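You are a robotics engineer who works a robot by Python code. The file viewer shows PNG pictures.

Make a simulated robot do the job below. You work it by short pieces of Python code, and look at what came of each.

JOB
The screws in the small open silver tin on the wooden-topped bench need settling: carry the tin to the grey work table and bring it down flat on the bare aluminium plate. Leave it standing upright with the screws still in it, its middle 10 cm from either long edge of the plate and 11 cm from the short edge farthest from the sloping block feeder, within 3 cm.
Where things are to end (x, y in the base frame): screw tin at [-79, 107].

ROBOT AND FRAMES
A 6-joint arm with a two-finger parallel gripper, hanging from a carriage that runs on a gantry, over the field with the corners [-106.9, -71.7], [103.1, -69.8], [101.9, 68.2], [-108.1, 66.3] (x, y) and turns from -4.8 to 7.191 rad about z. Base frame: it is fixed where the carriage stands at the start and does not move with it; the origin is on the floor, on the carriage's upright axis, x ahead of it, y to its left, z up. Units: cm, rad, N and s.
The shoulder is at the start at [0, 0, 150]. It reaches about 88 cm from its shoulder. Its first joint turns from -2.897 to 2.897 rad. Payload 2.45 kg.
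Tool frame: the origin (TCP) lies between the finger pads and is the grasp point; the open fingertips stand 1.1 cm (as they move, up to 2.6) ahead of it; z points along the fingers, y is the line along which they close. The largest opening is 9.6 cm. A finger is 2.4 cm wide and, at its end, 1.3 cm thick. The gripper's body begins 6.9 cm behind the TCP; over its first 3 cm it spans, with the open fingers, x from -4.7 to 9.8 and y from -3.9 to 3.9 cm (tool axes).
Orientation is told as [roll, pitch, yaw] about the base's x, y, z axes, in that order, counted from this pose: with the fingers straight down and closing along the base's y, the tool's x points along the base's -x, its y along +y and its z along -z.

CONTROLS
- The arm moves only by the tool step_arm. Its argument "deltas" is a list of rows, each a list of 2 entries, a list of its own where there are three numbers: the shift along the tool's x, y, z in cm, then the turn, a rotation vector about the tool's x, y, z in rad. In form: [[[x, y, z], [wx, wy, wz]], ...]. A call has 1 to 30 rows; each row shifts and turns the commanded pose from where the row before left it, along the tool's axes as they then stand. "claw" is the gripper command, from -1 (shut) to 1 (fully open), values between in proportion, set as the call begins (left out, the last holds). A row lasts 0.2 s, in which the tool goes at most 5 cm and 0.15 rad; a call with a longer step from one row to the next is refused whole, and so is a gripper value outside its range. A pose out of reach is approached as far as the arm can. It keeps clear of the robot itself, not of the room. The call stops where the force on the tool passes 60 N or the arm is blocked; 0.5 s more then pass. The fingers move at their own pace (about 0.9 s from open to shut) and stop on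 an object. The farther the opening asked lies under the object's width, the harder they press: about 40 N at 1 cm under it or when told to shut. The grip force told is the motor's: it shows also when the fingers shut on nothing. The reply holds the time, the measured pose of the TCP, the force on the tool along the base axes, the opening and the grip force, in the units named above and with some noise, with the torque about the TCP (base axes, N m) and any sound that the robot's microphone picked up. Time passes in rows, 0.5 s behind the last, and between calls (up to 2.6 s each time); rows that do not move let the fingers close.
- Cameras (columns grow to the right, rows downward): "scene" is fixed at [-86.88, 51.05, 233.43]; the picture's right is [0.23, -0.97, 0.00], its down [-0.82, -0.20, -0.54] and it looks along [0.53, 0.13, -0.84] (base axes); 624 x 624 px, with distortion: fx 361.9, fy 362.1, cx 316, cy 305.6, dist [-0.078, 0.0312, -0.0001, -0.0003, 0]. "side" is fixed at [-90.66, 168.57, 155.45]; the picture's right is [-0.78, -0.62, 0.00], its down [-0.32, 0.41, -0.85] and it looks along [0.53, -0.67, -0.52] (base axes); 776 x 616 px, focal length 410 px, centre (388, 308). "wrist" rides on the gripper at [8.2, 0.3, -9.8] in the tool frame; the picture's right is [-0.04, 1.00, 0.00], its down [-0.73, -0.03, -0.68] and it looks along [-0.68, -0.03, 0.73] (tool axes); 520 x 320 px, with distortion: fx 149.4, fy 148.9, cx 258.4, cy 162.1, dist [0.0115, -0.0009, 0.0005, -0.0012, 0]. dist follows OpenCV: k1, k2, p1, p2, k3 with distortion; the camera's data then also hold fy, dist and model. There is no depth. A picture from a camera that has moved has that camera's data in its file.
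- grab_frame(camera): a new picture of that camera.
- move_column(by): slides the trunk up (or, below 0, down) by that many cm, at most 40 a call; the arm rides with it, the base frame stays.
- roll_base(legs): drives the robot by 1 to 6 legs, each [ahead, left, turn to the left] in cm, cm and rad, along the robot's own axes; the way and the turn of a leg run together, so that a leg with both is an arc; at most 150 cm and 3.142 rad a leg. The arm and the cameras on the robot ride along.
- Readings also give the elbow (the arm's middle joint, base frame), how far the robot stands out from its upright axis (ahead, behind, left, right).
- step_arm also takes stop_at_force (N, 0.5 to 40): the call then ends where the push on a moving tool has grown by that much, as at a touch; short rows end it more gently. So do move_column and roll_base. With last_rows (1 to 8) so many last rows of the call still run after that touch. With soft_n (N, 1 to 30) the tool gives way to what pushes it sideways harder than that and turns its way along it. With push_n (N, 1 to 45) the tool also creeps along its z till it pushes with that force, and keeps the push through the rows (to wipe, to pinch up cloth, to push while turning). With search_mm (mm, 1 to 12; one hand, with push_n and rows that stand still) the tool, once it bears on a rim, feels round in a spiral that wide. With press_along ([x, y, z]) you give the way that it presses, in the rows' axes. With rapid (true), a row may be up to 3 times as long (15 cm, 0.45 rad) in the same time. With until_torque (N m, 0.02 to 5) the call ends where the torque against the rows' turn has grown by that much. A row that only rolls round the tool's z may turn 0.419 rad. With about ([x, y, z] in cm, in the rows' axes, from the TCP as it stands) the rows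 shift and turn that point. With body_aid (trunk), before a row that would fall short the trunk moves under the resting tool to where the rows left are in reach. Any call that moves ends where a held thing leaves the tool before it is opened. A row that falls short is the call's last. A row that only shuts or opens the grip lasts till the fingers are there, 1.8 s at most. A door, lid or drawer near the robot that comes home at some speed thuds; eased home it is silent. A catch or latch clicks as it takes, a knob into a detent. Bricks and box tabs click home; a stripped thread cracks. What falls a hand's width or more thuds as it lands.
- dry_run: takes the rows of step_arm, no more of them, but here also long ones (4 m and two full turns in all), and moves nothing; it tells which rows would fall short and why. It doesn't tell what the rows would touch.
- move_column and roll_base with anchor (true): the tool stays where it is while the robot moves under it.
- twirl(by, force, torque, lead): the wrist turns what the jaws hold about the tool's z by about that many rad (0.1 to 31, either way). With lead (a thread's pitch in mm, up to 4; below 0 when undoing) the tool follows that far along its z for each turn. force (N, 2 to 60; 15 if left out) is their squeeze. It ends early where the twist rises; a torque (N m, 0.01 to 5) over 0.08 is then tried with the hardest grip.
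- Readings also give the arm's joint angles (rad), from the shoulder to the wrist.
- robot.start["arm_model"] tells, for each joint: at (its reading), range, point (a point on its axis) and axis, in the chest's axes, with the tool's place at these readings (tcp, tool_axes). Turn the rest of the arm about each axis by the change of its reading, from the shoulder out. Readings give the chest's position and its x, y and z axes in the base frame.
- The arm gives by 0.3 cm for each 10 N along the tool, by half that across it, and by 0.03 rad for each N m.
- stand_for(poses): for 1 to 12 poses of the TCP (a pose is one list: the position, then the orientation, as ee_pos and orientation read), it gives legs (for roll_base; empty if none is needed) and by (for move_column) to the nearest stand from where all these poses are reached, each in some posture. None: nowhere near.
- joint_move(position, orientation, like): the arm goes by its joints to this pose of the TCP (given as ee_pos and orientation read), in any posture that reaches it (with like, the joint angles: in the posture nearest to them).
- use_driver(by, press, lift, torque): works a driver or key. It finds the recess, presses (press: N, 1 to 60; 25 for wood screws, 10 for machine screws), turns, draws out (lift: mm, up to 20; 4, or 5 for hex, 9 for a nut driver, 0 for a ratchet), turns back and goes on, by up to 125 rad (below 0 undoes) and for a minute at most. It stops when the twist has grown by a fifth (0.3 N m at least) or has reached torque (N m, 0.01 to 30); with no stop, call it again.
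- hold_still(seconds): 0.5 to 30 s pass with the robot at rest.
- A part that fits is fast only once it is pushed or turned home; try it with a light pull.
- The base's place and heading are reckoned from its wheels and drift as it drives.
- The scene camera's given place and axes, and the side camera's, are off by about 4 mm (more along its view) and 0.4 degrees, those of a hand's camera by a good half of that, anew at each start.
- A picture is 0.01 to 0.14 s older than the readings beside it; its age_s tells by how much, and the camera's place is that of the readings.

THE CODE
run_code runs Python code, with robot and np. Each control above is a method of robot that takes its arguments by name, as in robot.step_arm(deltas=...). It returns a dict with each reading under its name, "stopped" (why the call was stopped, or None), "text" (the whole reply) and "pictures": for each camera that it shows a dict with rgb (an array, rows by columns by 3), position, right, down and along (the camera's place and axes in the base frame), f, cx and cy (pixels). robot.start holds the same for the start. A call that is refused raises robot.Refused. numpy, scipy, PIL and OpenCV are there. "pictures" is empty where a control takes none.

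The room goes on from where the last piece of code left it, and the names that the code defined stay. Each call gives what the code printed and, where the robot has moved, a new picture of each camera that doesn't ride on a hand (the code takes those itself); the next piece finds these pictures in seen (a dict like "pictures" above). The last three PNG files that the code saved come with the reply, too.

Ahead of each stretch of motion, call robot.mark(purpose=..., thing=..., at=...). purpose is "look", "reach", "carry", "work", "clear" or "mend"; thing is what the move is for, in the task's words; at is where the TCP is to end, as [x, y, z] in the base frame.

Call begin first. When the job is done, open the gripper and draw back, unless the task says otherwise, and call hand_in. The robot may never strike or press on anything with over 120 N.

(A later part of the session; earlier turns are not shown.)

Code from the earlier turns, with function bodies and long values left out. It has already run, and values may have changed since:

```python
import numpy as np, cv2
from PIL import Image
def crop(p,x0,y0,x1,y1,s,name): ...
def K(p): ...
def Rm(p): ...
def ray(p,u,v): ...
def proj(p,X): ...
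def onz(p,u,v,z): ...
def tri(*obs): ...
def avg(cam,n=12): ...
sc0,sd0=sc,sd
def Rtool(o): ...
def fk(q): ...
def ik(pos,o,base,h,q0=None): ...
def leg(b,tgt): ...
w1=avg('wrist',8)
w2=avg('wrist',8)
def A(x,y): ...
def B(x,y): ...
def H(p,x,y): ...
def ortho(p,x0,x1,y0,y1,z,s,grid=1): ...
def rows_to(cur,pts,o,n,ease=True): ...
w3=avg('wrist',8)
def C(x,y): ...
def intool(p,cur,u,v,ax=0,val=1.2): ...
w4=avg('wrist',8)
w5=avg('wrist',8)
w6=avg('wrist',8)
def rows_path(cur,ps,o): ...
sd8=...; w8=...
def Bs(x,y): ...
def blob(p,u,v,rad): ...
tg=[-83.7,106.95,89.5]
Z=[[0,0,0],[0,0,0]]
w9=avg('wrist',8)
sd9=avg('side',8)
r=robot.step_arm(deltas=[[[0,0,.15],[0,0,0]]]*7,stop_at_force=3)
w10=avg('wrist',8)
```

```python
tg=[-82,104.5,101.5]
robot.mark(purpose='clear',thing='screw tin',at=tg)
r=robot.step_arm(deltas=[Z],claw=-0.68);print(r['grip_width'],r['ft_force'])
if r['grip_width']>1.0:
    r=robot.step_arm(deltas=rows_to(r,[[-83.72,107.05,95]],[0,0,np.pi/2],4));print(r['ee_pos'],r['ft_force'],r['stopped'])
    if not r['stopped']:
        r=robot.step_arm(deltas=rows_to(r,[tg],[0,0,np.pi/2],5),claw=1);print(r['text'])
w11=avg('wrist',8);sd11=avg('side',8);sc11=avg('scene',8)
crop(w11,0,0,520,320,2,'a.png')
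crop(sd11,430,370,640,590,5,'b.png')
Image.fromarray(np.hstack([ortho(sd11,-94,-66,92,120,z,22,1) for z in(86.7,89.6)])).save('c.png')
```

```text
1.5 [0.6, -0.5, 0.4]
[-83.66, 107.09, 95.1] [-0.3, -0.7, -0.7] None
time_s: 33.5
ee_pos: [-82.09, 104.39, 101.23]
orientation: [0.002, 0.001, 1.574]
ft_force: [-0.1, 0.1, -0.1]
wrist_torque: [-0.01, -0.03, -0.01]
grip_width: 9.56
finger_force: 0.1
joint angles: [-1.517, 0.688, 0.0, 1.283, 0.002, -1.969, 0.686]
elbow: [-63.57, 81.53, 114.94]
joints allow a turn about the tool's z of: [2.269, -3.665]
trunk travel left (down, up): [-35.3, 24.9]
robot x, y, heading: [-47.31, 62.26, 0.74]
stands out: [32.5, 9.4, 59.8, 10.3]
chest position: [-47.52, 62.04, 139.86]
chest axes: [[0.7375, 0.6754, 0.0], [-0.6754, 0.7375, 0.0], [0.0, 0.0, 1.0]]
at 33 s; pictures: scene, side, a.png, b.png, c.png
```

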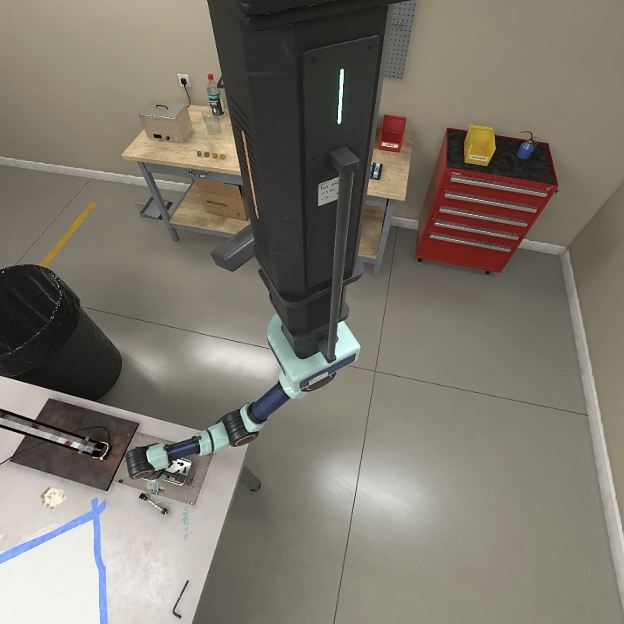

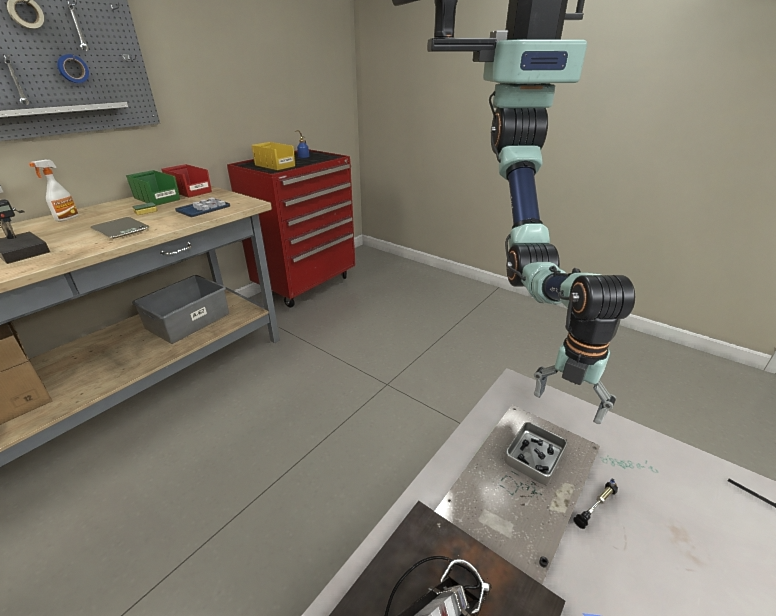

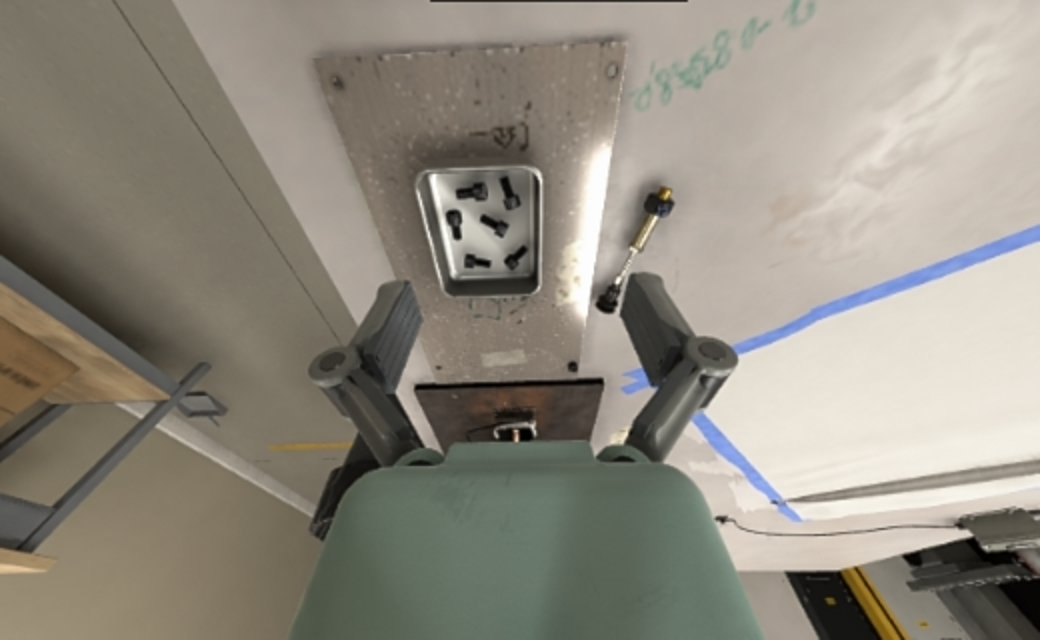

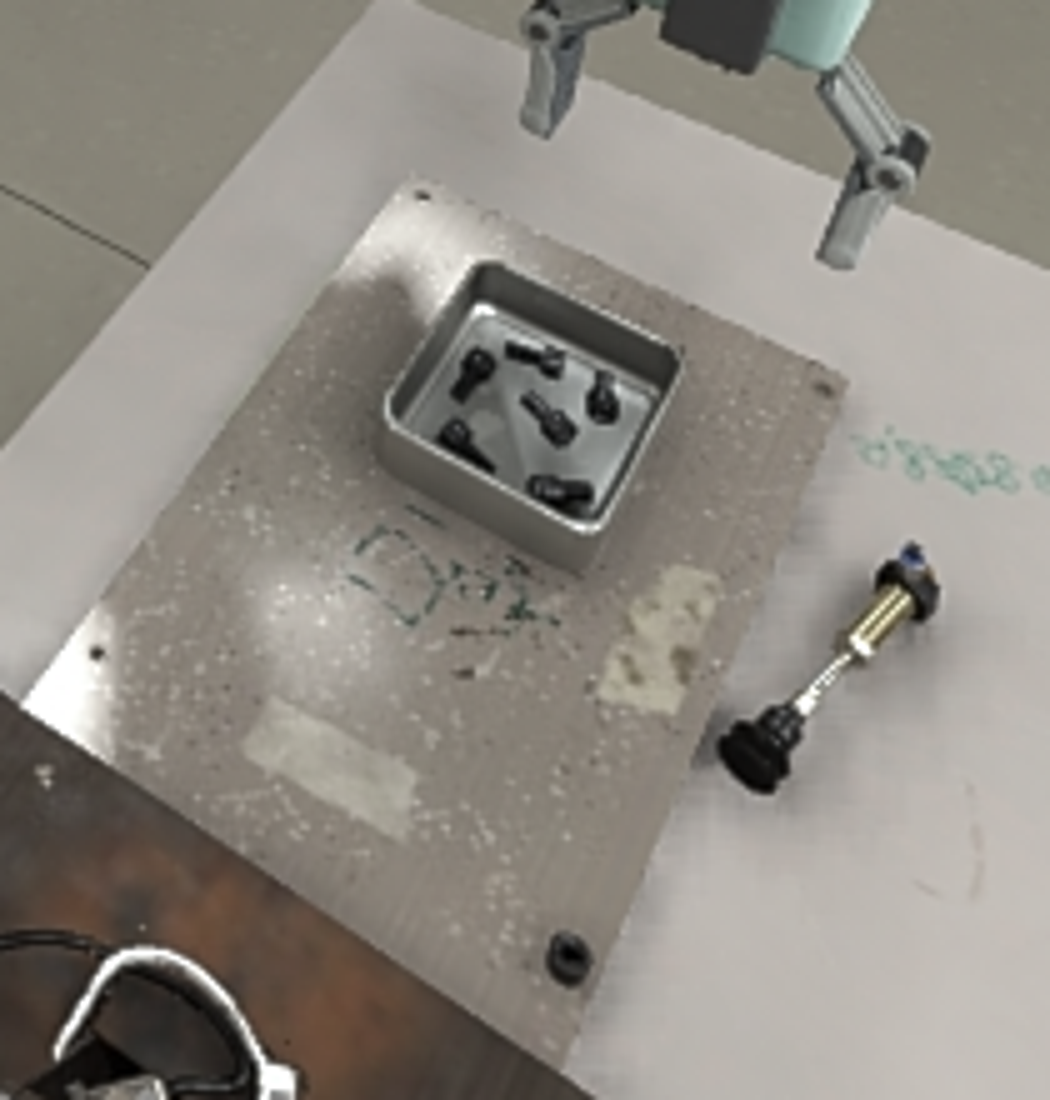

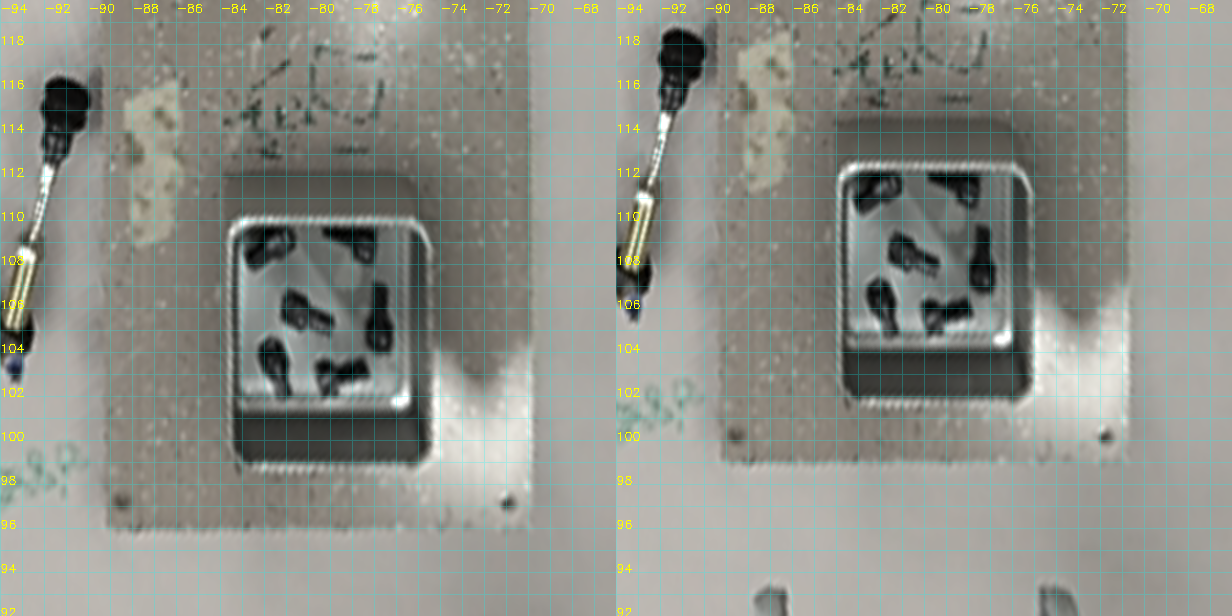

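Request:
hand_in()

```text
Handed in.
```

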